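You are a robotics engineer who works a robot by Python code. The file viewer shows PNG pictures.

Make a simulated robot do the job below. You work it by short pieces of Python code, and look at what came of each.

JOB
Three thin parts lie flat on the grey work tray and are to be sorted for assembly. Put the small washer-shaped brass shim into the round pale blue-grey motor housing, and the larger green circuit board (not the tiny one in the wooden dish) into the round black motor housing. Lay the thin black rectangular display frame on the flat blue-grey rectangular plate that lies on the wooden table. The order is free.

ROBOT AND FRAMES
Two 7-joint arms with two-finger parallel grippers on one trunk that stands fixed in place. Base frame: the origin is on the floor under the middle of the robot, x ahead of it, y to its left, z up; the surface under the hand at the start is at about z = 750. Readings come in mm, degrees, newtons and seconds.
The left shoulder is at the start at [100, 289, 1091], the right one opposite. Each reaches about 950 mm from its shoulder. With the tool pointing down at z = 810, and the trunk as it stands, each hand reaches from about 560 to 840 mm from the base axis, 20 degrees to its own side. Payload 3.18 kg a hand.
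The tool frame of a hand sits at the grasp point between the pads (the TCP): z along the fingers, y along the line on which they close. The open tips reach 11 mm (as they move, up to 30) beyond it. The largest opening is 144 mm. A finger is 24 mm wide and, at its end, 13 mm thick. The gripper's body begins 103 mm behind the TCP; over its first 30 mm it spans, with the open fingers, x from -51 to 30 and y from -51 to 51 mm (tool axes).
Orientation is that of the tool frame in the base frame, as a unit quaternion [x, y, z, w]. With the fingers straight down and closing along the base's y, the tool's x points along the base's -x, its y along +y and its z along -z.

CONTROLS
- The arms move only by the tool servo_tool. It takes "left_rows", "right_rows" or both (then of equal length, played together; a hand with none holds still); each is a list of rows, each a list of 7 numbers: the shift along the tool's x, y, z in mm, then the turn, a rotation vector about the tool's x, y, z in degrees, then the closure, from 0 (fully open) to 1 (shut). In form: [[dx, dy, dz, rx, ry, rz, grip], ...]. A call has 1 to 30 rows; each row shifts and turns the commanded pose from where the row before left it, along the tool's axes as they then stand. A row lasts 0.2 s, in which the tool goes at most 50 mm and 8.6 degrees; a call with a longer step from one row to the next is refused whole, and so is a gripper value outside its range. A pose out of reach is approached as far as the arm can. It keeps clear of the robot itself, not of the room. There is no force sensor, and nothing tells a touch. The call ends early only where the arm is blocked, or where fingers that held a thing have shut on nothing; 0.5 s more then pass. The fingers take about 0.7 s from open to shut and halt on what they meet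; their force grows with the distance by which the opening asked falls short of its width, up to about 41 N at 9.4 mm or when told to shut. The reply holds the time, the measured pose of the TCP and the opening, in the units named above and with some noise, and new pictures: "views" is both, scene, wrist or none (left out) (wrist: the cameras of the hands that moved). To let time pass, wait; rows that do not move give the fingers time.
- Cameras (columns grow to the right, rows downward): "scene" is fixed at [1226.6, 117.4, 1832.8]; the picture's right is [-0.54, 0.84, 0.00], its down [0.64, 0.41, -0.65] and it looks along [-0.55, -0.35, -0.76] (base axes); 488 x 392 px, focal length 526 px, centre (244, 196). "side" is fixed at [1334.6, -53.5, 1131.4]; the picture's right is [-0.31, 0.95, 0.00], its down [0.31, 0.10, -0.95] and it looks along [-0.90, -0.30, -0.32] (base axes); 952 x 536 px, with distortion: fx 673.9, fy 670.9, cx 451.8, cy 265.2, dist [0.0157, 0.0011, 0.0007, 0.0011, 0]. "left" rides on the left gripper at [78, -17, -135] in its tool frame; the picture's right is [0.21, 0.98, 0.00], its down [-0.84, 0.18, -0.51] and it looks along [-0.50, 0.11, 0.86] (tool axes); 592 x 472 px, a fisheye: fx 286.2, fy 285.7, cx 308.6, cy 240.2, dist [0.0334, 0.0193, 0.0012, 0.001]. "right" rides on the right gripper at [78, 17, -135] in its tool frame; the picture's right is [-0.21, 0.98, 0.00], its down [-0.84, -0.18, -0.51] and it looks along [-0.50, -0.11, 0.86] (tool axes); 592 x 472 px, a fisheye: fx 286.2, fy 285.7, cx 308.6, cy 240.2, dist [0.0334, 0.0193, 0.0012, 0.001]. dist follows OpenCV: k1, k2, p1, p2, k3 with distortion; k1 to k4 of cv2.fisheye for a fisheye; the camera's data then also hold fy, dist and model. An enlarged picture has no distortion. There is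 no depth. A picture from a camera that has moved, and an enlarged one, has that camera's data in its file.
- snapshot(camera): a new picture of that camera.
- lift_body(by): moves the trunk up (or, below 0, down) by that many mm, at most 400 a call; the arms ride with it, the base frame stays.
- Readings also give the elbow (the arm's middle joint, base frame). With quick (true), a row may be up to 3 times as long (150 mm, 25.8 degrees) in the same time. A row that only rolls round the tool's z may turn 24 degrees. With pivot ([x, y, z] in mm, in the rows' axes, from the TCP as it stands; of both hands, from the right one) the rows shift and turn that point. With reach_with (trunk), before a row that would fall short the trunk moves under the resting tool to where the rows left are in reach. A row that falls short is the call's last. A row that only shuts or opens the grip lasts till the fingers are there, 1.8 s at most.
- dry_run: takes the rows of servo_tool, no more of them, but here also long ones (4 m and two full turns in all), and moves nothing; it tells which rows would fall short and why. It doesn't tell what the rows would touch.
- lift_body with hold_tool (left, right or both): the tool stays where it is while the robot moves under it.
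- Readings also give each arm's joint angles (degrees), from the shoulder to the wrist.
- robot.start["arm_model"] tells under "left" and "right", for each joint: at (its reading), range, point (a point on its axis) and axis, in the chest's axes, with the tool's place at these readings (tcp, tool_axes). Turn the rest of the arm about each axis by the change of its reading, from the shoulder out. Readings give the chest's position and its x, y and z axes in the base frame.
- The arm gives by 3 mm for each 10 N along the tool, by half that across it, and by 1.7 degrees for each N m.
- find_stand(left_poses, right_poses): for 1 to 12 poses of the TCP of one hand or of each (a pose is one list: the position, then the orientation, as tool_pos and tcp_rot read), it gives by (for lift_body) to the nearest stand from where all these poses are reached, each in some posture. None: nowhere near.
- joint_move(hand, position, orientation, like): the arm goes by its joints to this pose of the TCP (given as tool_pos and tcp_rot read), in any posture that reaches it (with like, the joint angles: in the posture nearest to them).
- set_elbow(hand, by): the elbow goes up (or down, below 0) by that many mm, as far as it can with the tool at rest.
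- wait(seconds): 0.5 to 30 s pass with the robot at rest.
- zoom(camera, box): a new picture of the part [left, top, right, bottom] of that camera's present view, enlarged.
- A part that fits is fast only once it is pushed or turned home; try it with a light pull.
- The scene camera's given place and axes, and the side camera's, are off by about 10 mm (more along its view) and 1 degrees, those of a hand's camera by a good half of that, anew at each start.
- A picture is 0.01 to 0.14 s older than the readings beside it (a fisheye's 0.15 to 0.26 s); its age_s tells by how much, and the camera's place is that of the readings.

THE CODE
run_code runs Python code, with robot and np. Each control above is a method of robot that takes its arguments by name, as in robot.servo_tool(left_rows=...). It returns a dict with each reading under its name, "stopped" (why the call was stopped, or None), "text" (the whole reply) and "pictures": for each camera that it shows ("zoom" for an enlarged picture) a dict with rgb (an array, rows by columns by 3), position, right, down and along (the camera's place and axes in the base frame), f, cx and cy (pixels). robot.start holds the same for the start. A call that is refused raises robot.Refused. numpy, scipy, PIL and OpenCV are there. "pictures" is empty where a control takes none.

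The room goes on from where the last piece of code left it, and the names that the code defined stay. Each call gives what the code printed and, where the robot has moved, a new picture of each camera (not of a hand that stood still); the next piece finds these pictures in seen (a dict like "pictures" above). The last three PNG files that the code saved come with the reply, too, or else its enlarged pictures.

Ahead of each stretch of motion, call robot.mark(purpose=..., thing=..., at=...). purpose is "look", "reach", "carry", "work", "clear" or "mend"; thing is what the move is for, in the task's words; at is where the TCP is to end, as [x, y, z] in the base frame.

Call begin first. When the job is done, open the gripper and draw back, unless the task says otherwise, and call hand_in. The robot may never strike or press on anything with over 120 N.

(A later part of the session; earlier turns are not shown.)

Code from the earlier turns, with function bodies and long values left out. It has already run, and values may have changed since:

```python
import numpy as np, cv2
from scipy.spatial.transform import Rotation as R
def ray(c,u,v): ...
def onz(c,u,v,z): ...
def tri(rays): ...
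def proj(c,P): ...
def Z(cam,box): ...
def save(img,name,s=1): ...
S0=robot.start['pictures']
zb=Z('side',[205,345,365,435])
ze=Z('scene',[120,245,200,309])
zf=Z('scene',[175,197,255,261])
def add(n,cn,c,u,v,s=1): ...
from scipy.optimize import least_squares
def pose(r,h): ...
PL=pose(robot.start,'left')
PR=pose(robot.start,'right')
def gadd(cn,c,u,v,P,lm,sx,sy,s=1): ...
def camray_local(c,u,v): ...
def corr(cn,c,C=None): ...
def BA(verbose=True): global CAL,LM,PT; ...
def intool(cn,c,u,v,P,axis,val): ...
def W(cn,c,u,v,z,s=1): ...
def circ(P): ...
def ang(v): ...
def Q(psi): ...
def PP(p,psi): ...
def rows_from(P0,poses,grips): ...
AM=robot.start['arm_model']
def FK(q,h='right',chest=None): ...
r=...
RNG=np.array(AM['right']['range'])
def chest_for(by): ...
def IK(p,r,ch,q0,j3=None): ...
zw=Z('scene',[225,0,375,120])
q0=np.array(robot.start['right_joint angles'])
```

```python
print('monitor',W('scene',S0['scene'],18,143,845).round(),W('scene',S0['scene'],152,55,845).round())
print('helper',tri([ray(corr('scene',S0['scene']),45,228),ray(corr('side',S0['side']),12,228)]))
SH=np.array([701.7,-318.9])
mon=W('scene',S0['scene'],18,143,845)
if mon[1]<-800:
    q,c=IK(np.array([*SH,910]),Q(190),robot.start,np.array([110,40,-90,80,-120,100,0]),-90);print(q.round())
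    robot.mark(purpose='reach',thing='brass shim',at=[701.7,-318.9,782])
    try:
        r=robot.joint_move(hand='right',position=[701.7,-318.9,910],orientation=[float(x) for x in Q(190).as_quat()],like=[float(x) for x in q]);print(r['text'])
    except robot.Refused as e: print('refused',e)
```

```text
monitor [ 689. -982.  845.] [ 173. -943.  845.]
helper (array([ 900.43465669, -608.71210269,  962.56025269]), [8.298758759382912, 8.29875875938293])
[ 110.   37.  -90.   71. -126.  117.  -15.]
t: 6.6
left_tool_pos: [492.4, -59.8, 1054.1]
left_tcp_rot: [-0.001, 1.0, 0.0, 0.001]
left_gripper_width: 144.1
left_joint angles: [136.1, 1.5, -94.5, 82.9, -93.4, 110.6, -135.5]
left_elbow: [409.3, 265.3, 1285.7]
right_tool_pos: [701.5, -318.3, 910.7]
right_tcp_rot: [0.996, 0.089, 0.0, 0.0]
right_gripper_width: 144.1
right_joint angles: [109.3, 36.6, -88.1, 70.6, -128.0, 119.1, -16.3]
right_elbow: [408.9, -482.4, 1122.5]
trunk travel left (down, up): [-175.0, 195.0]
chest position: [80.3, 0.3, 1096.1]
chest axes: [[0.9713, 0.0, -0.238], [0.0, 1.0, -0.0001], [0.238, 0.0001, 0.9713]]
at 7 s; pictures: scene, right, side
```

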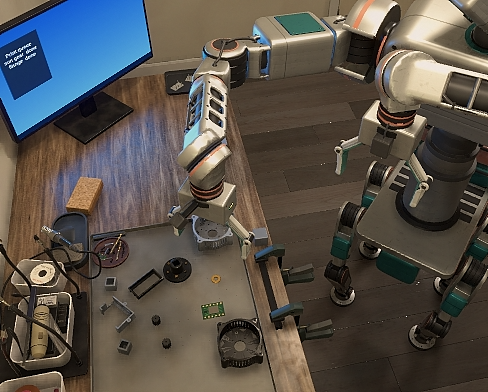

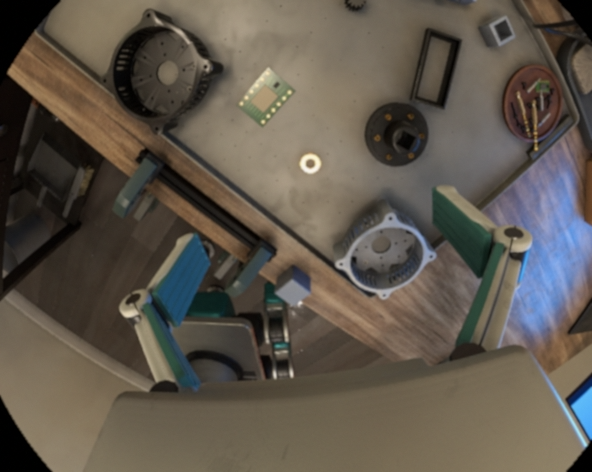

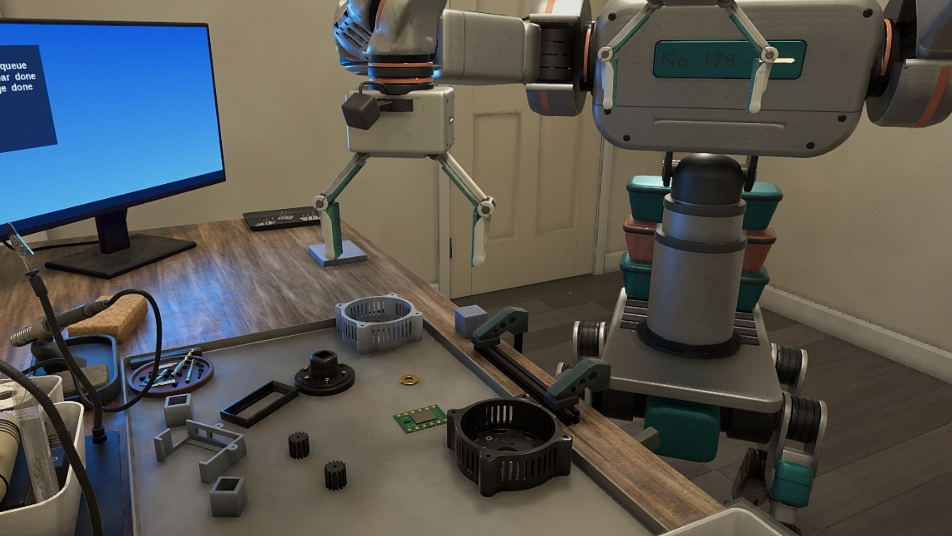

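```python
P1=pose(r,'right');r1=r
y1=Z('side',[300,170,510,288]);y2=Z('right',[225,55,355,185]);y3=Z('right',[325,190,445,310]);y4=Z('right',[360,20,510,170]);y5=Z('scene',[160,185,260,265])
save(y1['rgb'],'a.png');save(np.hstack([y2['rgb'],y3['rgb']]),'b.png');save(y5['rgb'],'c.png',2)
for c,ns in ((y2,['shim','pcbA','pcbB','pcbC','pcbD','pad1','pad6','pad7','pad11']),(y3,['g1','g2','g3','g4'])):
    for n in ns: print(n,proj(corr('right',c),PT[n]).round(1))
for sy in (1,-1):
    p=P1[0]+P1[1].apply(LM['cap']*[1,sy,1]);print(sy,proj(corr('side',y1),p).round(1),2*proj(corr('scene',y5),p).round(1))
```

```text
shim [[389.8 503.9]]
pcbA [[332.8 195.8]]
pcbB [[205.1 354.3]]
pcbC [[ 93.9 249.3]]
pcbD [[218.   73.6]]
pad1 [[308.2 200.4]]
pad6 [[206.8 330. ]]
pad7 [[216.9 104.8]]
pad11 [[135.2 217.6]]
g1 [[511.2 318.3]]
g2 [[280.3 495.5]]
g3 [[ 77.5 348.7]]
g4 [[308.3 141.2]]
1 [[ 96.  150.5]] [[109.8 313.2]]
-1 [[847.  175.4]] [[852.2 568.6]]
at 7 s; pictures: a.png, b.png, c.png
```

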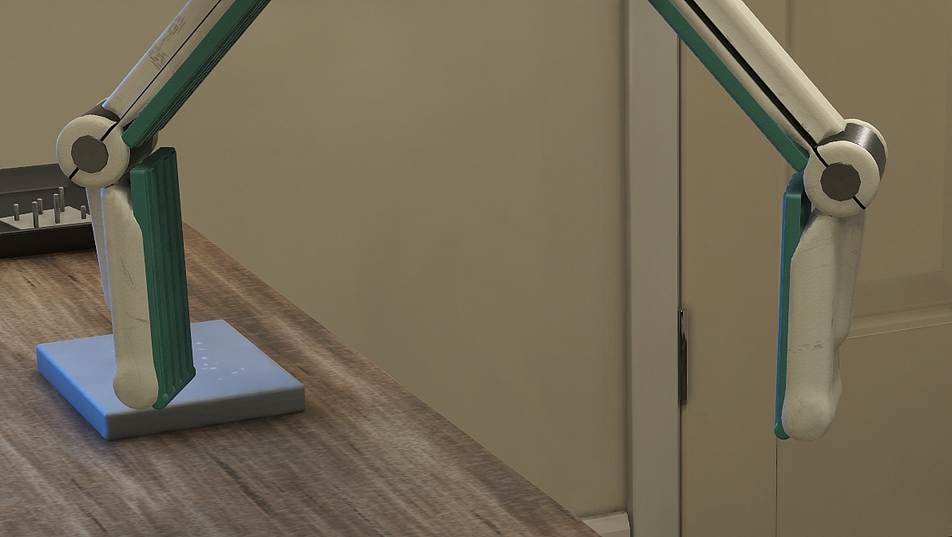

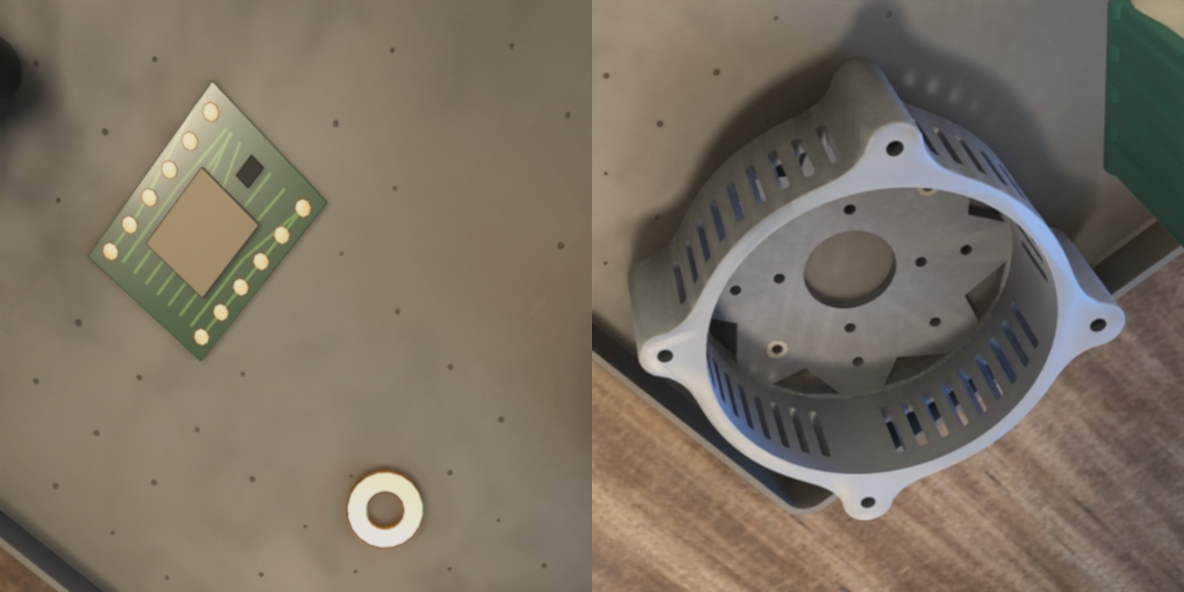

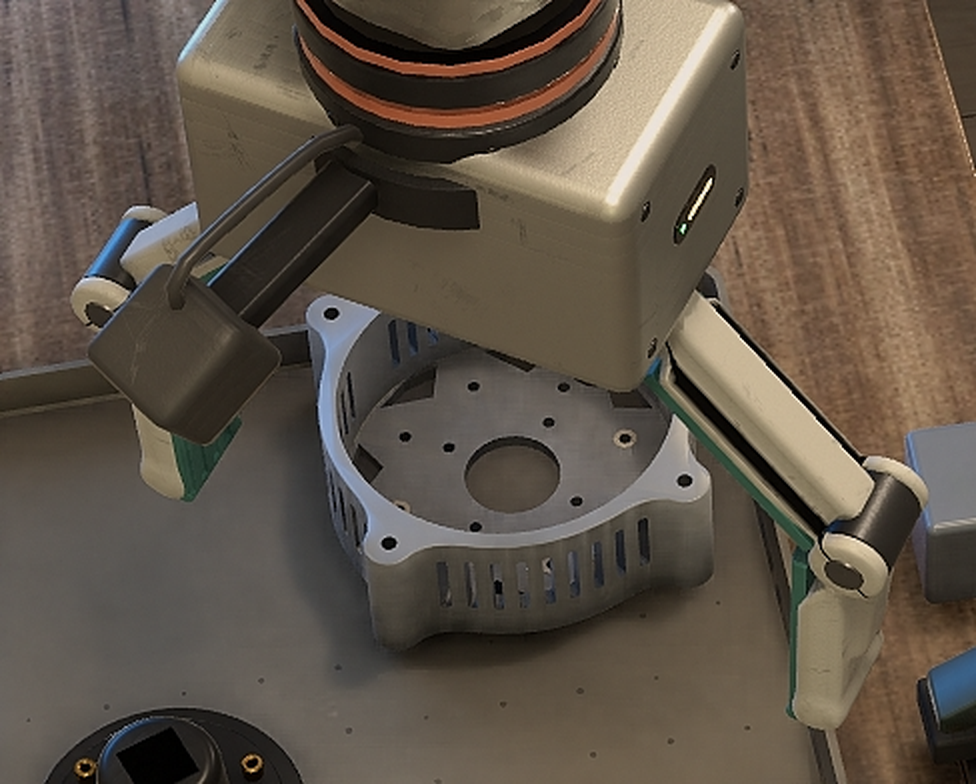

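```python
gadd('side',y1,89.5,154,P1,'cap',1,1);gadd('side',y1,840.5,181.5,P1,'cap',1,-1);gadd('scene',y5,844,574,P1,'cap',1,-1,2)
for n,a in [('shim',(385.5,510)),('pcbA',(327,202)),('pcbB',(200.5,361)),('pcbC',(89,256)),('pcbD',(212,82)),('pad1',(303,208)),('pad6',(201.5,337)),('pad7',(210.5,112)),('pad11',(129.5,225))]: add(n,'right',y2,*a)
for n,a in [('g1',(1098,325)),('g2',(868,502)),('g3',(665,356)),('g4',(895,148))]: add(n,'right',y3,a[0]-592,a[1])
add('gw','right',y3,777.5-592,349);add('gw','scene',zf,598,401,2)
add('gh','right',y3,850-592,327.5);add('gh','scene',zf,503,381,2)
BA()
for uv in [(135,409),(158,409),(806,441),(782,440)]: print(intool('side',y1,*uv,P1,0,10))
def path(P0,wps,g0,vmax=32.,wmax=7.5,amax=9.,blend=25.,gspan=(0,1),vend=None):
    """wps: list of (pos,Rot,grip); rounded polyline with smooth speed profile -> poses, grips"""
    pts=[np.array(P0[0],float)]+[np.array(w[0],float) for w in wps];rots=[P0[1]]+[w[1] for w in wps];gs=[g0]+[w[2] for w in wps]
    X=np.array([np.r_[p,np.degrees((r*rots[0].inv()).as_rotvec())*vmax/wmax,g] for p,r,g in zip(pts,rots,gs)])
    L=np.linalg.norm(np.diff(X[:,:6],axis=0),axis=1);D=[X[0]]
    for i in range(1,len(X)-1):
        a=X[i]+(X[i-1]-X[i])*min(blend/L[i-1],.5);b=X[i]+(X[i+1]-X[i])*min(blend/L[i],.5)
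        D+=[(1-t)**2*a+2*t*(1-t)*X[i]+t*t*b for t in np.linspace(0,1,15)]
    D=np.array(D+[X[-1]]);s=np.r_[0,np.cumsum(np.linalg.norm(np.diff(D[:,:6],axis=0),axis=1))]
    ss=np.linspace(0,s[-1],2001);sm=(ss[1:]+ss[:-1])/2
    v=np.minimum(vmax,np.minimum(np.sqrt(2*amax*sm),np.sqrt(2*(vend or amax)*(s[-1]-sm))))
    t=np.r_[0,np.cumsum(np.diff(ss)/v)];n=int(np.ceil(t[-1]))
    sk=np.interp(np.arange(1,n+1)/n*t[-1],t,ss)
    Y=np.stack([np.interp(sk,s,D[:,j]) for j in range(7)],1)
    return [(y[:3],R.from_rotvec(np.radians(y[3:6]*wmax/vmax))*rots[0]) for y in Y],[float(y[6]) for y in Y]
def show(r): print({k:r[k] for k in ('stopped','t','right_tool_pos','right_tcp_rot','right_gripper_width','right_joint angles','right_elbow','chest position') if k in r})
def go(wps,dry=False,extra=0,**kw):
    global CMD,GR,r
    ps,gs=path(CMD,wps,GR,**kw);ps+=[ps[-1]]*extra;gs+=[gs[-1]]*extra;rows=rows_from(CMD,ps,gs)
    t=robot.dry_run(right_rows=rows)['text']
    if dry or 'every row' not in t: print(len(rows),t);return False
    r=robot.servo_tool(right_rows=rows);CMD=ps[-1];GR=gs[-1];show(r)
    print('rows',len(rows),'err',(np.array(r['right_tool_pos'])-CMD[0]).round(1),np.degrees((CMD[1].inv()*R.from_quat(r['right_tcp_rot'])).as_rotvec()).round(2))
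    return r['stopped'] is None
def gw(w): return float(1-w/144.)
r=robot.lift_body(by=-45);print(r['text'])
```

```text
scene [ 0.43 -1.19 -0.56  4.76 -0.33 19.12]
side [-0.16 -0.3   0.06  1.15  1.13  2.78]
left [-0.45  0.2  -0.21  2.58  3.09 12.89]
right [-0.32  0.37  0.03 -5.35  2.85 -5.76]
{'cap': array([ 12.88093486,  86.42117043, -51.9739608 ])}
shim [ 700.5 -318.2  757.2] sd [0.4 0.3 3.7] res [0.1 0.2 0.1 0.1]
pcbA [ 775.8 -305.9  755.3] sd [0.4 0.3 3.7] res [0.1 0.1 0.1 0.2 0.2]
pcbB [ 740.6 -270.6  755.4] sd [0.4 0.3 3.7] res [0.2 0.  0.2 0.1]
pcbD [ 801.1 -280.5  755.4] sd [0.5 0.3 3.7] res [0.  0.3 0.2 0.1]
pad1 [ 774.9 -299.9  756.2] sd [0.4 0.3 3.7] res [0.1 0.1 0.2 0.2 0.1]
pad6 [ 746.6 -271.8  756.2] sd [0.4 0.3 3.7] res [0.1 0.1 0.2 0.1]
pad7 [ 795.1 -279.6  756.2] sd [0.5 0.3 3.7] res [0.1 0.1 0.2 0.1]
pad11 [ 772.5 -257.   756. ] sd [0.4 0.3 3.7] res [0.  0.1 0.1 0.1]
dot1 [ 709.4 -281.5  754.1] sd [0.5 0.4 3.7] res [0.1 0.1]
dot2 [ 723.1 -350.4  754.1] sd [0.5 0.4 3.7] res [0.1 0.1]
dot3 [ 764.5 -364.2  754.1] sd [0.5 0.4 3.7] res [0.1 0.1]
dot4 [ 709.4 -253.9  754.1] sd [0.5 0.4 3.7] res [0. 0.]
dot5 [ 819.5 -308.9  754.1] sd [0.5 0.4 3.7] res [0. 0.]
dot6 [ 654.5 -309.1  754.1] sd [0.5 0.4 3.7] res [0. 0.]
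pcbC [ 765.9 -245.5  755.2] sd [0.5 0.3 3.7] res [0.2 0.2 0.1]
frA [ 761.6 -457.   763.5] sd [0.5 0.5 3.7] res [0. 0.]
frB [ 768.3 -420.3  763.4] sd [0.5 0.4 3.7] res [0. 0.]
frC [ 842.6 -434.7  763.4] sd [0.5 0.4 3.7] res [0.1 0.2 0.1]
frD [ 835.6 -471.4  763.4] sd [0.5 0.4 3.7] res [0.2 0.1 0.1]
frCb [ 842.6 -434.8  754.6] sd [0.6 0.6 3.7] res [0.1 0.1]
nut1 [ 750.8 -394.9  769.4] sd [0.6 0.5 3.7] res [0. 0.]
nut2 [ 729.5 -385.1  769.5] sd [0.5 0.4 3.7] res [0.  0.1 0.1]
g1 [ 600.2 -455.6  791.1] sd [0.4 0.3 3.6] res [0.1 0.  0.1 0.1 0.1]
g2 [ 544.2 -405.3  791.1] sd [0.3 0.3 3.6] res [0.1 0.1 0.1 0.  0.1]
g3 [ 594.5 -349.1  791.1] sd [0.4 0.3 3.6] res [0.1 0.  0.3 0.2 0.2]
g4 [ 650.5 -399.5  791.2] sd [0.4 0.3 3.6] res [0.  0.1 0.1 0.1 0.1]
k1 [ 805.1 -229.9  791. ] sd [0.5 0.3 3.6] res [0.  0.2 0.2]
k2 [ 755.7 -173.1  791.1] sd [0.5 0.3 3.6] res [0.1 0.1 0.1]
k3 [ 812.2 -123.5  791.1] sd [0.5 0.4 3.6] res [0.1 0.2 0.2]
k4 [ 861.8 -180.4  791. ] sd [0.6 0.4 3.6] res [0.3 0.1 0.2]
p1 [ 299.6 -679.5  762.3] sd [0.5 0.5 3.7] res [0.1 0.4 0.3]
p2 [ 244.2 -624.3  762.3] sd [0.5 0.5 3.7] res [0.2 0.2 0.1]
p3 [ 313.8 -554.   762.2] sd [0.4 0.4 3.7] res [0.1 0.3 0.2]
p4 [ 369.7 -609.6  762.2] sd [0.4 0.4 3.7] res [0.3 0.4 0.1]
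gw [ 571.9 -384.9  758.2] sd [1.2 0.7 4.1] res [0. 0.]
gh [ 578.3 -404.5  758. ] sd [1.5 0.9 4.3] res [0. 0.]
grip [0.2 0.5 0.4 0.6 0.6 0.4 0.6 0.4 0.2 0.3 0.2 0.3 0.2 0.6 0.6]
[10.  80.8 10.5]
[10.  75.1 10.2]
[ 10.  -78.8  10.8]
[ 10.  -73.2  10.8]
t: 7.9
left_tool_pos: [490.4, -59.3, 1011.7]
left_tcp_rot: [-0.001, 1.0, -0.001, 0.002]
left_gripper_width: 144.1
left_joint angles: [146.0, 2.4, -93.0, 88.2, -91.8, 109.2, -130.3]
left_elbow: [431.2, 273.8, 1243.3]
right_tool_pos: [701.2, -317.8, 867.5]
right_tcp_rot: [0.996, 0.09, 0.002, 0.0]
right_gripper_width: 144.1
right_joint angles: [122.5, 41.0, -94.6, 79.7, -120.7, 114.2, -9.3]
right_elbow: [417.2, -499.6, 1093.5]
trunk travel left (down, up): [-130.0, 240.0]
chest position: [108.6, 1.2, 1051.7]
chest axes: [[0.9251, -0.0001, -0.3796], [0.0, 1.0, -0.0002], [0.3796, 0.0002, 0.9251]]
at 8 s; pictures: scene, right, left, side
```

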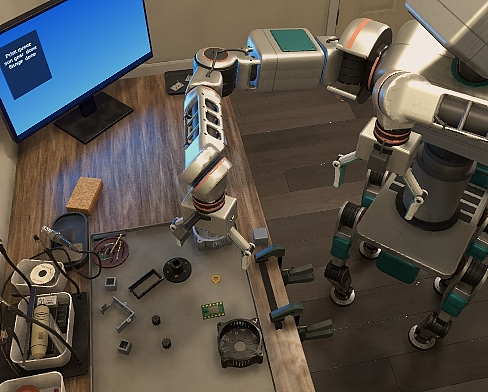

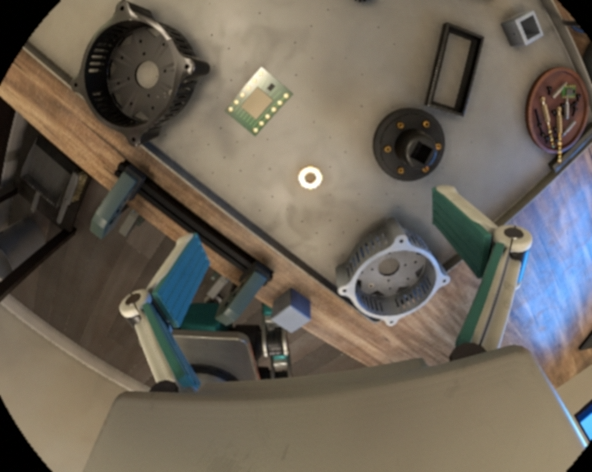

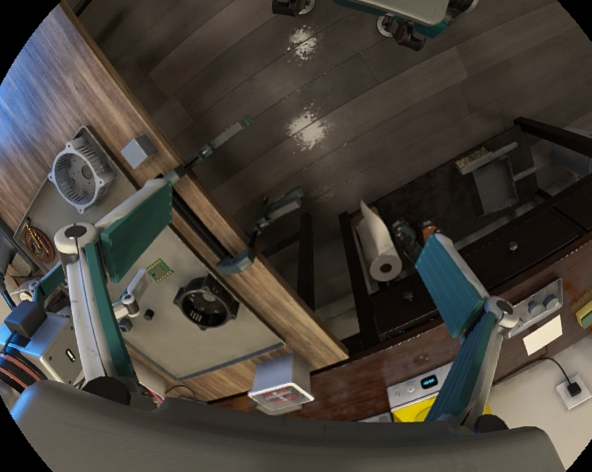

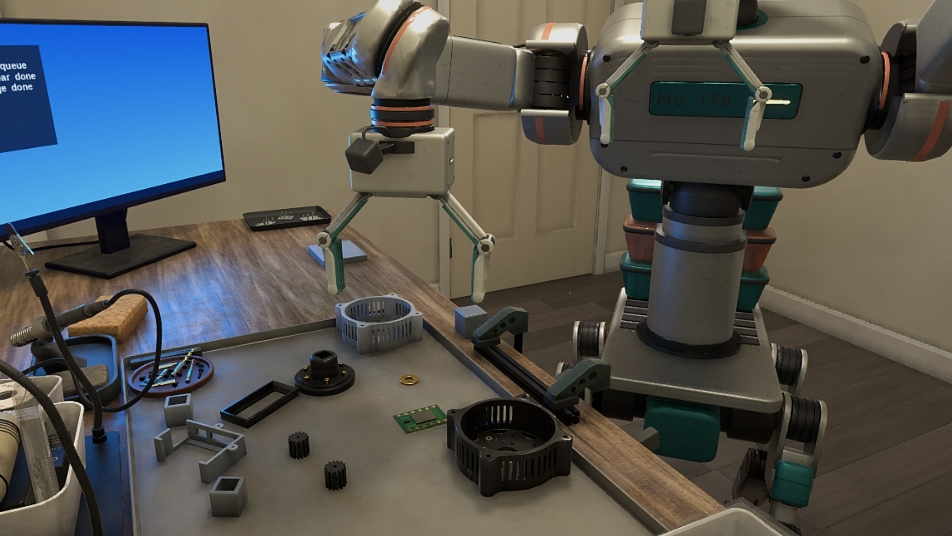

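```python
CMD=pose(r,'right');GR=0.
print('flange top',tri([ray(corr('side',zb),702,58),ray(corr('scene',ze),343,110.5)]))
for wp in ([([771,-276,840],135),([771,-276,783],135),([771,-276,840],135),([809,-177,840],135),([809,-177,788],135)],[([802,-446,840],169),([802,-446,785],169),([802,-446,860],169),([307,-617,860],225),([307,-617,793],225)]):
    print(robot.dry_run(right_rows=rows_from(CMD,[(p,Q(a)) for p,a in wp],[.7]*len(wp)))['text'],'\n')
print([ (x,robot.find_stand(right_poses=[PP([x,-289,784],180)])['by']) for x in range(680,920,20)])
```

```text
flange top (array([ 731.70714706, -408.30228966,  788.4261739 ]), [0.2126773278099051, 0.2126773278100325])
every row is in reach 

every row is in reach 

[(680, 0.0), (700, -100.0), (720, -100.0), (740, -100.0), (760, -100.0), (780, -100.0), (800, -100.0), (820, -100.0), (840, -100.0), (860, None), (880, None), (900, None)]
at 8 s; pictures: scene, side
```

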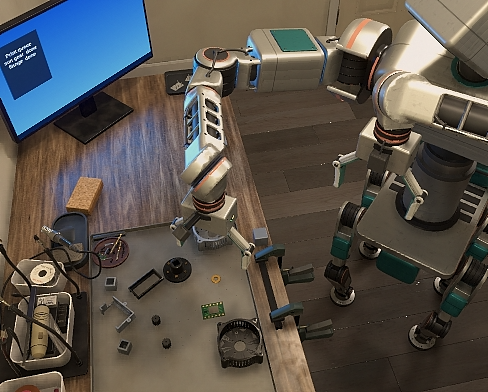

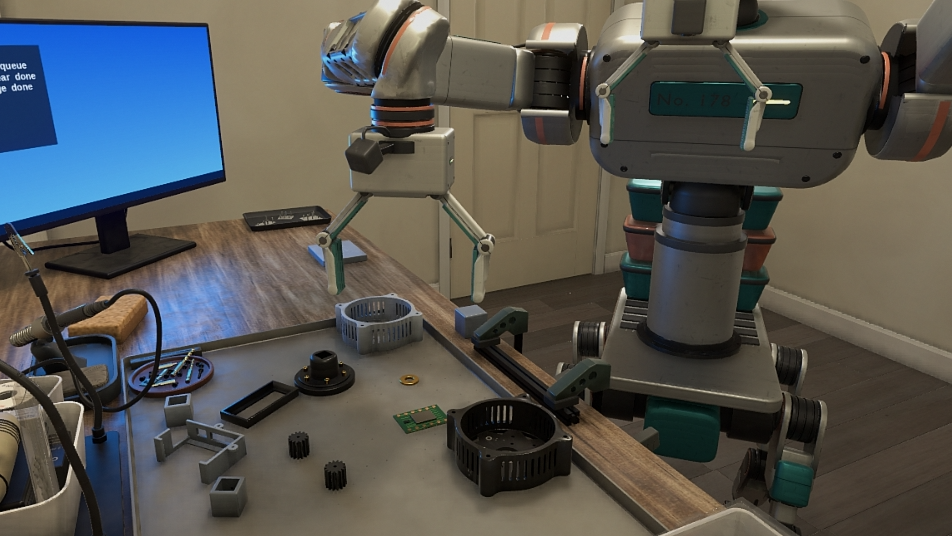

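```python
robot.mark(purpose='reach',thing='brass shim',at=[700.5,-318.2,784])
r=robot.lift_body(by=-35);show(r)
CMD=pose(r,'right');GR=gw(36)
go([([700.5,-318.2,796],Q(190),gw(36))],vmax=10,amax=4)
P2=pose(r,'right')
y6=Z('side',[340,315,480,394]);y7=Z('right',[255,145,375,265])
save(y6['rgb'],'a.png');save(y7['rgb'],'b.png',1.5)
```

```text
{'stopped': None, 't': 9.1, 'right_tool_pos': [702.7, -319.2, 830.1], 'right_tcp_rot': [0.996, 0.09, -0.001, 0.0], 'right_gripper_width': 143.7, 'right_joint angles': [131.0, 44.2, -94.2, 86.1, -120.5, 114.8, -6.4], 'right_elbow': [430.3, -518.4, 1055.8], 'chest position': [134.9, -0.1, 1015.3]}
{'stopped': None, 't': 10.6, 'right_tool_pos': [698.8, -317.4, 796.5], 'right_tcp_rot': [0.996, 0.086, 0.0, -0.001], 'right_gripper_width': 36.1, 'right_joint angles': [127.3, 44.8, -93.8, 87.6, -121.2, 111.3, -3.4], 'right_elbow': [432.2, -523.9, 1036.5], 'chest position': [135.1, -0.1, 1015.1]}
rows 6 err [-1.7  0.8  0.5] [0.11 0.01 0.13]
at 11 s; pictures: scene, right, left, side, a.png, b.png
```

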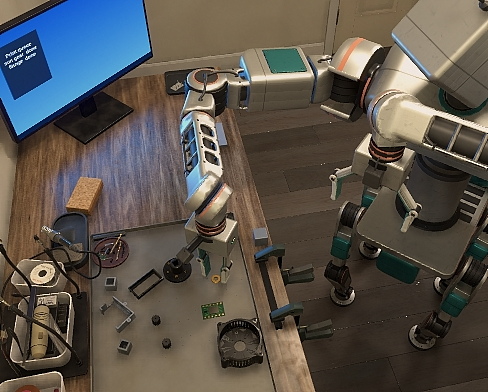

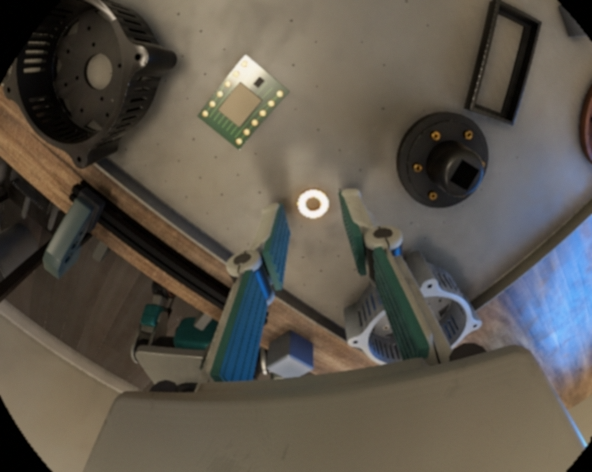

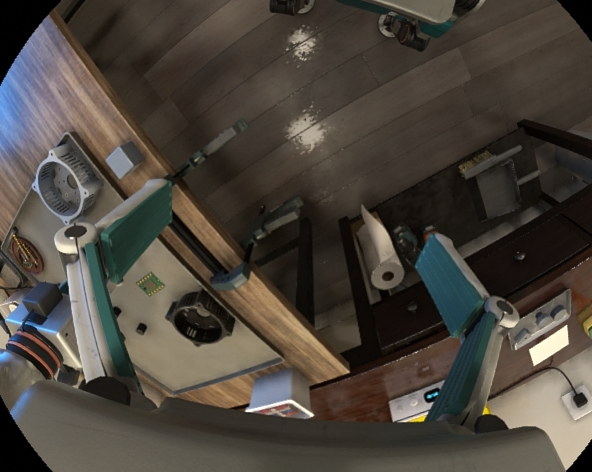

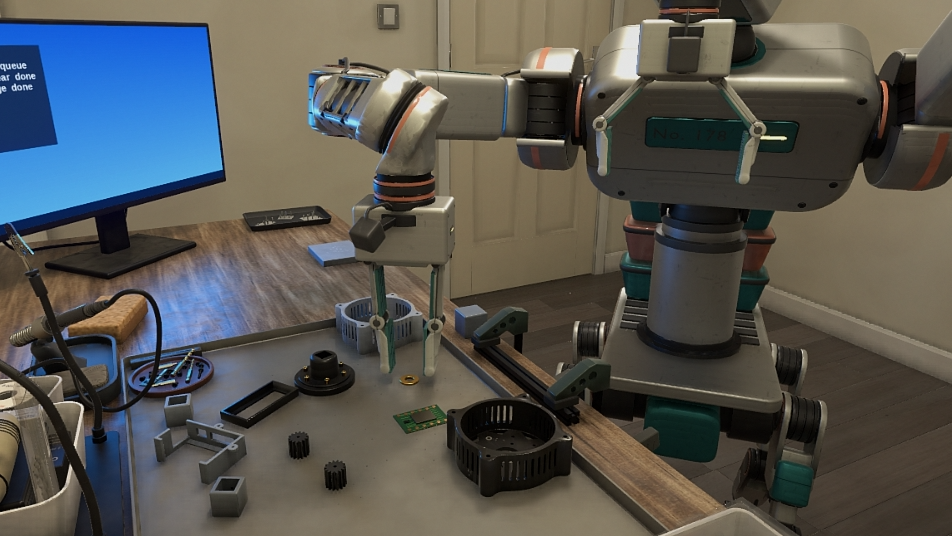

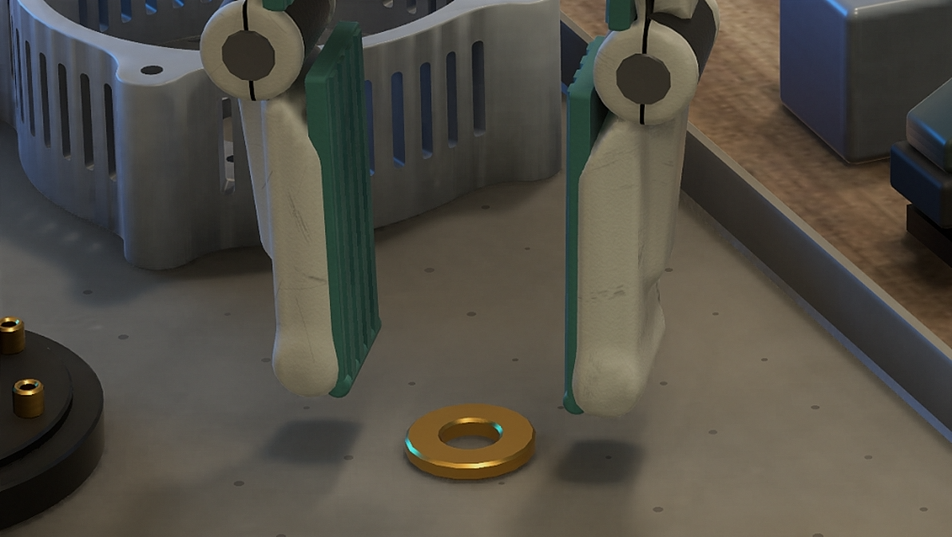

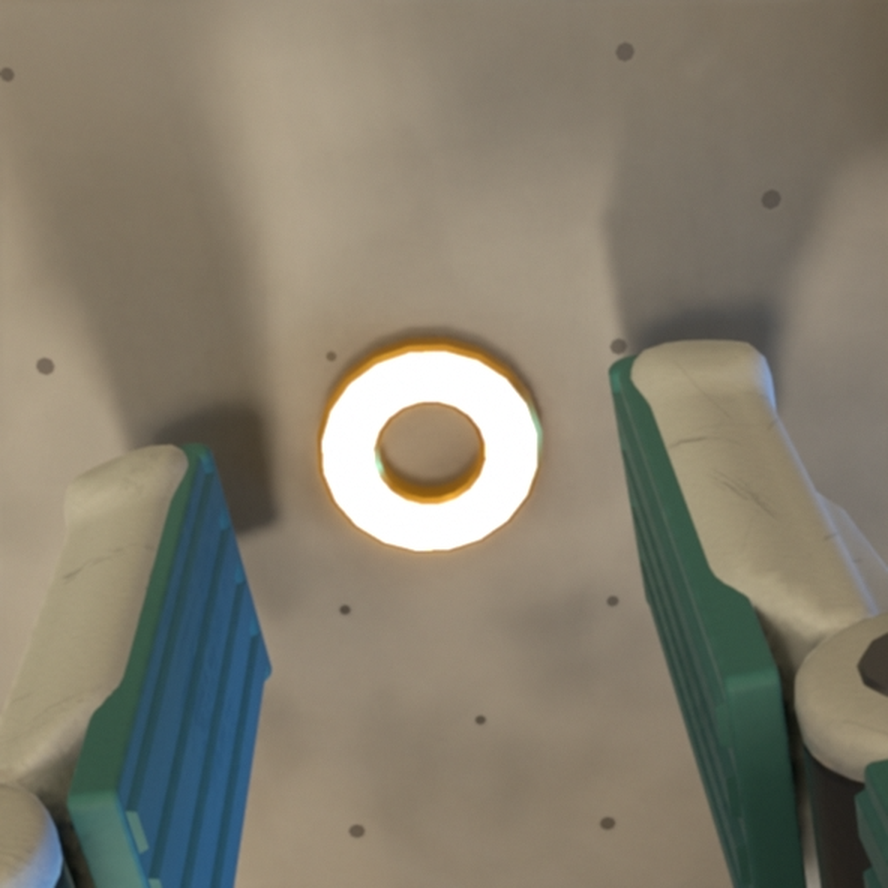

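```python
for uv in [(248,56),(643,78)]: print('cap',intool('side',y6,*uv,P2,0,12.9))
for uv in [(305,397),(341,397),(606,416),(575,414)]: print('tip',intool('side',y6,*uv,P2,0,10))
print('shim by hand cam',W('right',y7,430,452,757.2,1.5), intool('right',y7,430/1.5,452/1.5,P2,2,39.3))
print(tri([ray(corr('side',y6),471,433),ray(corr('right',y7),430/1.5,452/1.5)]))
for a,b in [((341,388),(622,372)),((573,405),(199,458)),((373,325),(260,672))]:
    p,e=tri([ray(corr('side',y6),*a),ray(corr('right',y7),b[0]/1.5,b[1]/1.5)]);print(p.round(1),e,P2[1].inv().apply(p-P2[0]).round(1))
for i in range(4):
    s=robot.snapshot(camera='right');print(s['pictures']['right']['position'],s.get('right_tool_pos'),s.get('right_tcp_rot'))
y8=Z('scene',[180,238,255,298]);save(y8['rgb'],'c.png',2)
```

```text
cap [ 12.9  33.5 -32.7]
cap [ 12.9 -31.4 -33. ]
tip [10.  27.1 30.1]
tip [10.  21.  29.6]
tip [ 10.  -23.8  29.6]
tip [ 10.  -18.6  29.7]
shim by hand cam [ 700.97875689 -317.02684939  757.2       ] [ 2.2  0.1 39.3]
(array([ 701.46491695, -317.27428539,  757.93045876]), [0.2954224069293574, 0.2954224069292846])
[ 713.8 -334.7  769.7] [0.7564796804067414, 0.7564796804065941] [11.8 19.7 26.7]
[ 706.9 -296.6  769.6] [0.4742415212061163, 0.47424152120608987] [ 11.5 -19.1  27. ]
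[ 709.  -315.1  790.8] [16.603311279365517, 16.603311279365332] [10.4 -0.5  5.7]
[ 778.9 -321.2  930.9] None None
[ 778.9 -321.2  930.9] None None
[ 778.9 -321.2  930.9] None None
[ 778.9 -321.2  930.9] None None
at 11 s; pictures: c.png
```

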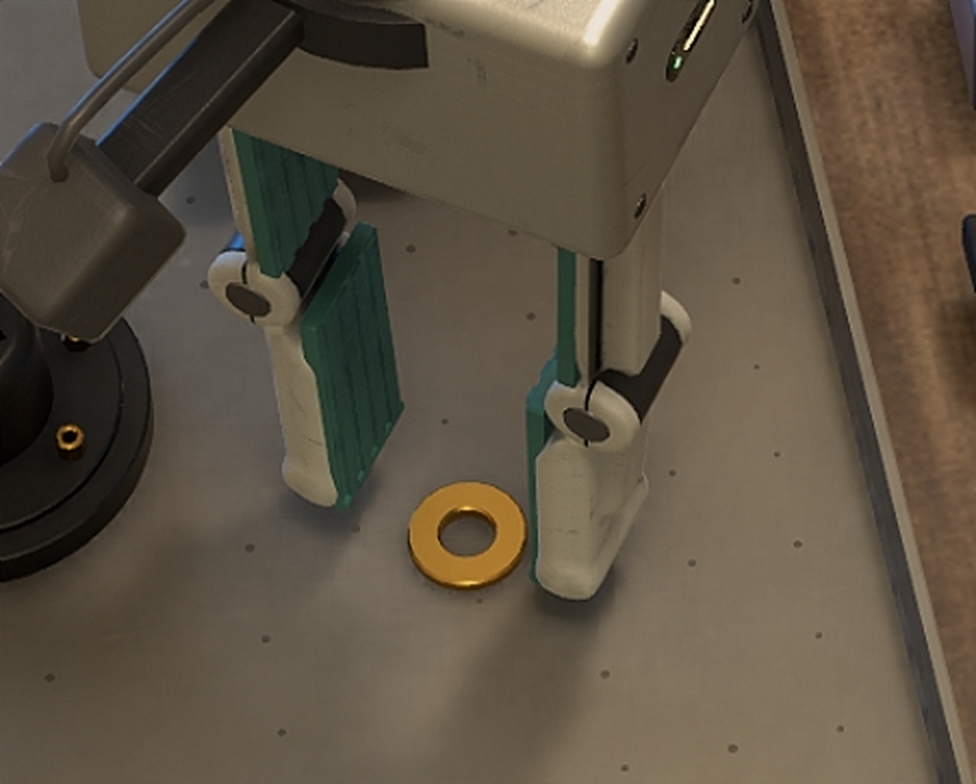

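```python
for a,b in [((248,56),(248,298)),((643,78),(586,424))]:
    p,e=tri([ray(corr('side',y6),*a),ray(corr('scene',y8),b[0]/2,b[1]/2)]);print(p.round(1),np.round(e,2),P2[1].inv().apply(p-P2[0]).round(1))
CMD=(P2[0].copy(),Q(190))
tgt=np.array([700.8,-317.3,783.3])
def play(ps,gs):
    global CMD,GR,r
    r=robot.servo_tool(right_rows=rows_from(CMD,ps,gs));CMD=(np.array(ps[-1][0],float),ps[-1][1]);GR=gs[-1];show(r)
    print('rows',len(ps),'err',(np.array(r['right_tool_pos'])-CMD[0]).round(1),np.degrees((CMD[1].inv()*R.from_quat(r['right_tcp_rot'])).as_rotvec()).round(2))
ps,gs=path(CMD,[(tgt,Q(190),GR)],GR,vmax=6,amax=4)
ps+=[ps[-1]]*4;gs+=[gw(29),gw(23),gw(17),gw(17)]
play(ps,gs)
P3=pose(r,'right')
y6=Z('side',[340,315,480,394]);y7=Z('right',[255,145,375,265]);y8=Z('scene',[180,238,255,298])
save(y6['rgb'],'a.png');save(y7['rgb'],'b.png',1.5);save(y8['rgb'],'c.png',2)
```

```text
[ 717.9 -347.9  829.4] [0.03 0.03] [ 13.6  33.3 -33. ]
[ 707.1 -283.9  830. ] [0.05 0.05] [ 14.  -31.6 -33.4]
{'stopped': None, 't': 12.8, 'right_tool_pos': [702.0, -316.7, 784.2], 'right_tcp_rot': [0.997, 0.082, -0.001, 0.0], 'right_gripper_width': 16.7, 'right_joint angles': [125.9, 44.6, -93.7, 87.1, -121.5, 110.1, -2.5], 'right_elbow': [432.3, -522.6, 1030.5], 'chest position': [134.7, -0.0, 1015.2]}
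rows 8 err [1.2 0.6 0.9] [ 0.01 -0.11  0.6 ]
at 13 s; pictures: scene, right, side, a.png, b.png, c.png
```

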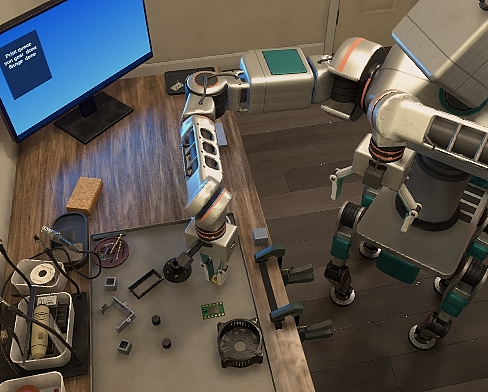

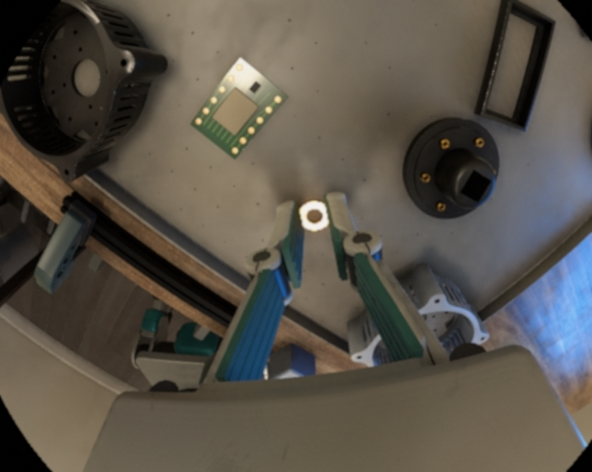

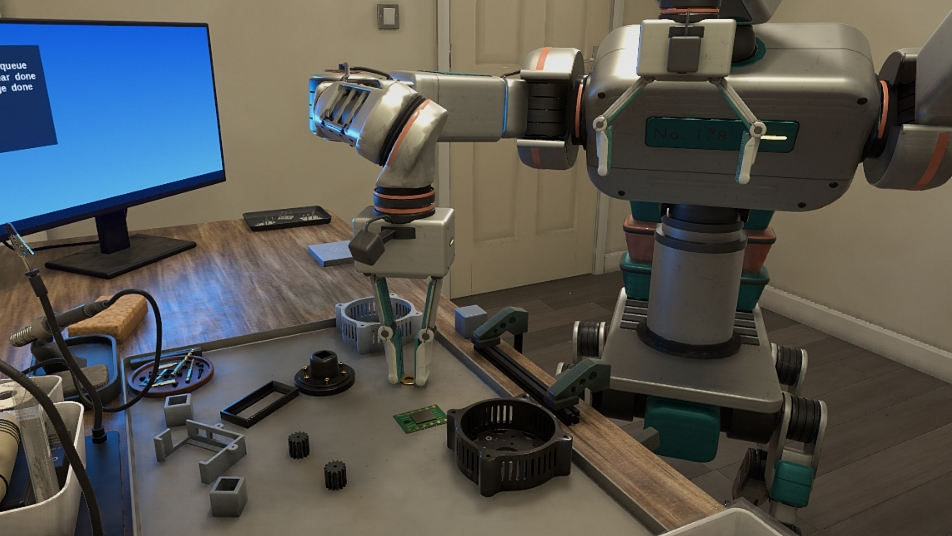

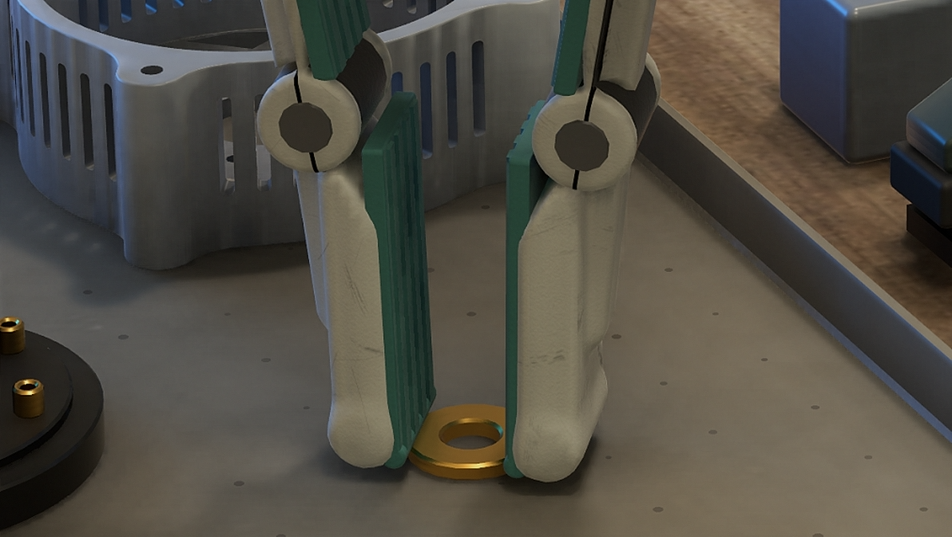

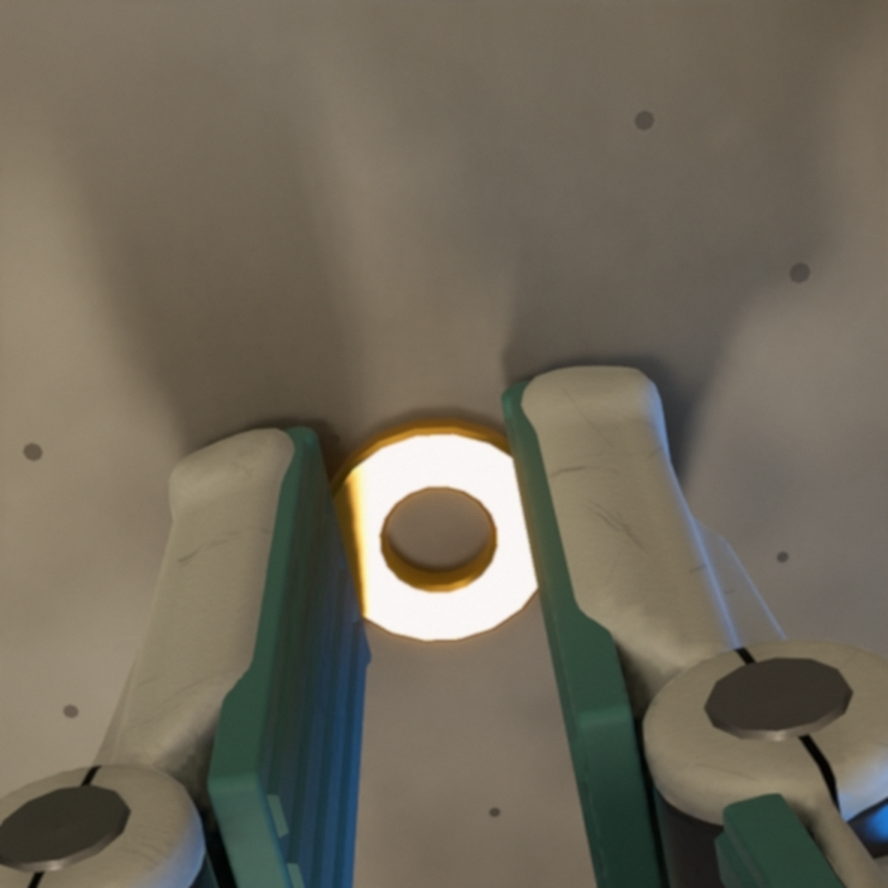

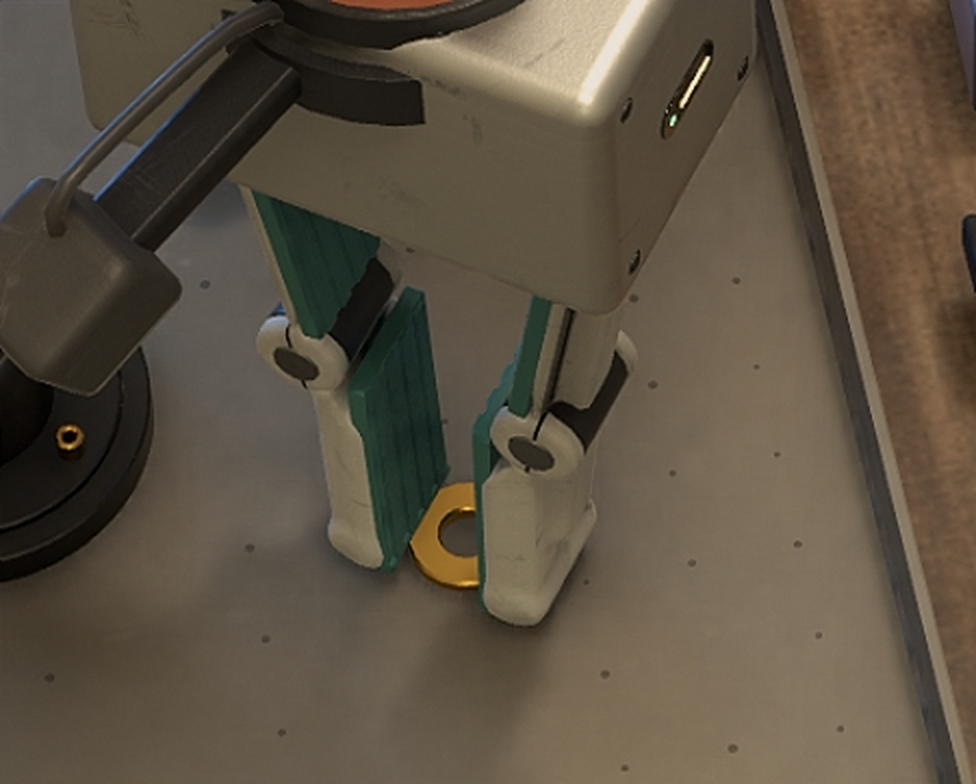

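```python
for a,b in [((306,127),(296,365)),((581,146),(531,454))]:
    p,e=tri([ray(corr('side',y6),*a),ray(corr('scene',y8),b[0]/2,b[1]/2)]);print(p.round(1),np.round(e,2),P3[1].inv().apply(p-P3[0]).round(1))
for uv in [(362,468),(397,469),(548,481),(514,477)]: print('tip',intool('side',y6,*uv,P3,0,10))
y9=Z('side',[380,358,440,392]);y10=Z('right',[290,190,340,240]);y11=Z('left',[85,225,145,285])
save(y9['rgb'],'a.png');save(y10['rgb'],'b.png',1.5);save(y11['rgb'],'c.png',1.5)
```

```text
[ 719.3 -337.5  819. ] [0.06 0.06] [ 13.6  23.3 -34.8]
[ 711.6 -292.9  818.7] [0.11 0.11] [ 13.2 -21.9 -34.5]
tip [10.  17.  28.6]
tip [10.  11.  28.3]
tip [ 10.  -14.6  28.3]
tip [10.  -8.8 28. ]
at 13 s; pictures: a.png, b.png, c.png
```

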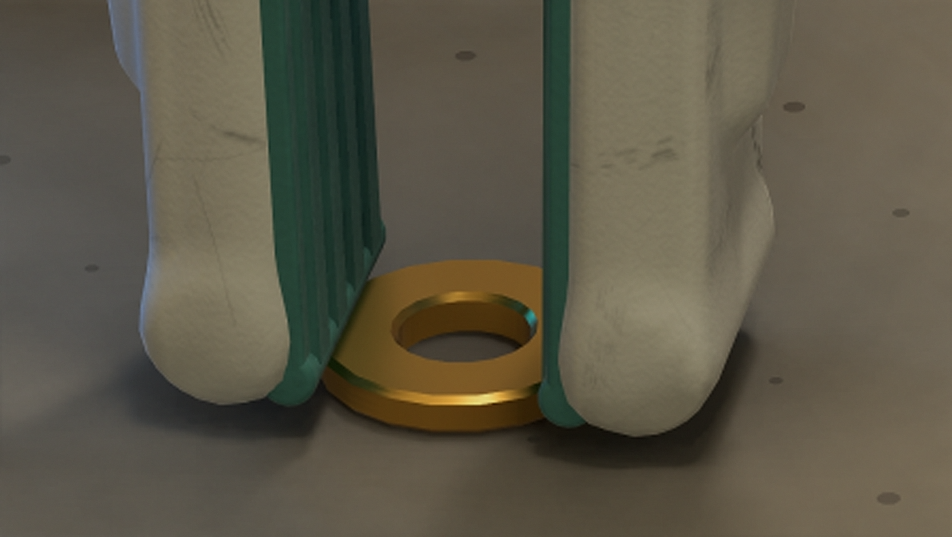

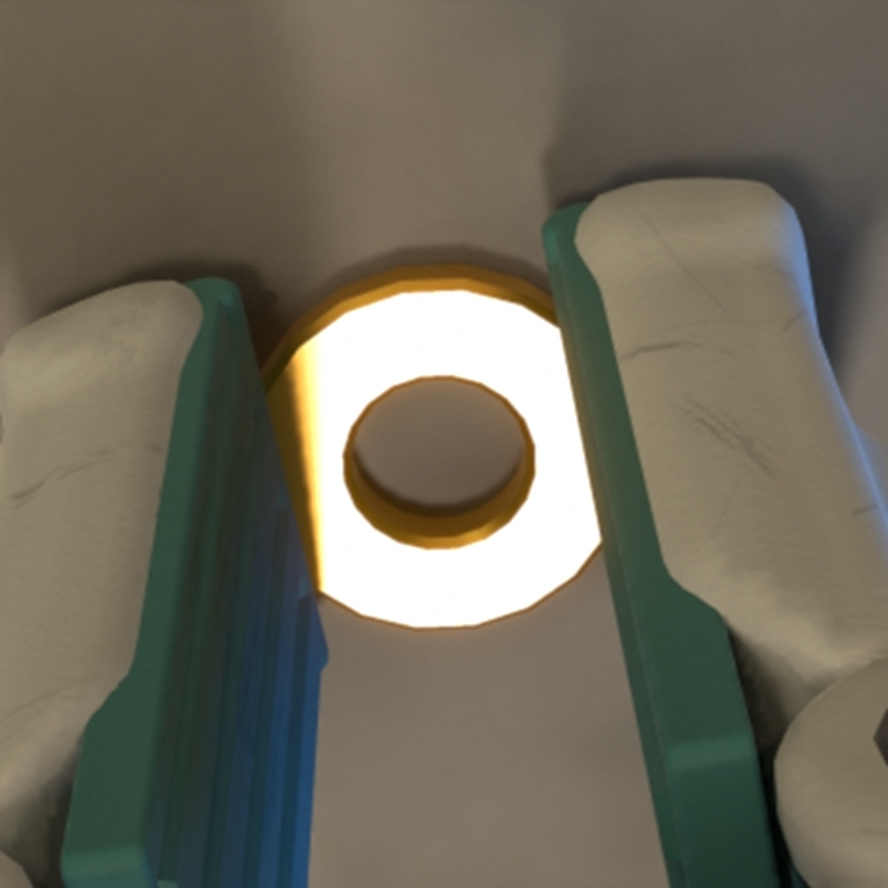

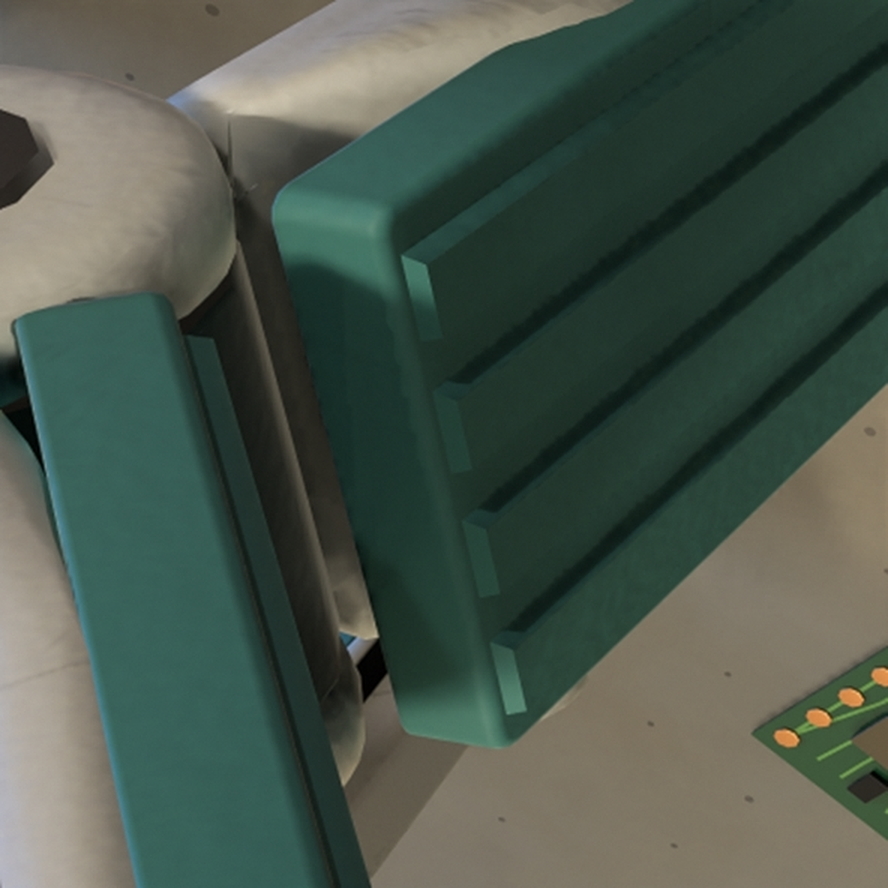

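```python
robot.mark(purpose='mend',thing='brass shim',at=[700.8,-317.3,782.5])
p0=CMD[0].copy()
play([(p0,Q(190)),(p0+[-.5,0,-1.2],Q(190)),(p0+[-.8,0,-2.5],Q(190))],[gw(28)]*3)
P3=pose(r,'right')
y6=Z('side',[340,315,480,394]);y8=Z('scene',[180,238,255,298]);y9=Z('side',[380,358,440,392])
save(y6['rgb'],'a.png');save(y9['rgb'],'b.png');save(y8['rgb'],'c.png',2)
```

```text
{'stopped': None, 't': 13.8, 'right_tool_pos': [700.9, -317.8, 782.0], 'right_tcp_rot': [0.997, 0.082, -0.001, 0.0], 'right_gripper_width': 27.9, 'right_joint angles': [125.7, 44.7, -93.7, 87.4, -121.6, 109.9, -2.3], 'right_elbow': [433.6, -524.4, 1029.4], 'chest position': [134.8, -0.1, 1015.2]}
rows 3 err [ 0.9 -0.5  1.2] [ 0.01 -0.11  0.6 ]
at 14 s; pictures: scene, right, side, a.png, b.png, c.png
```

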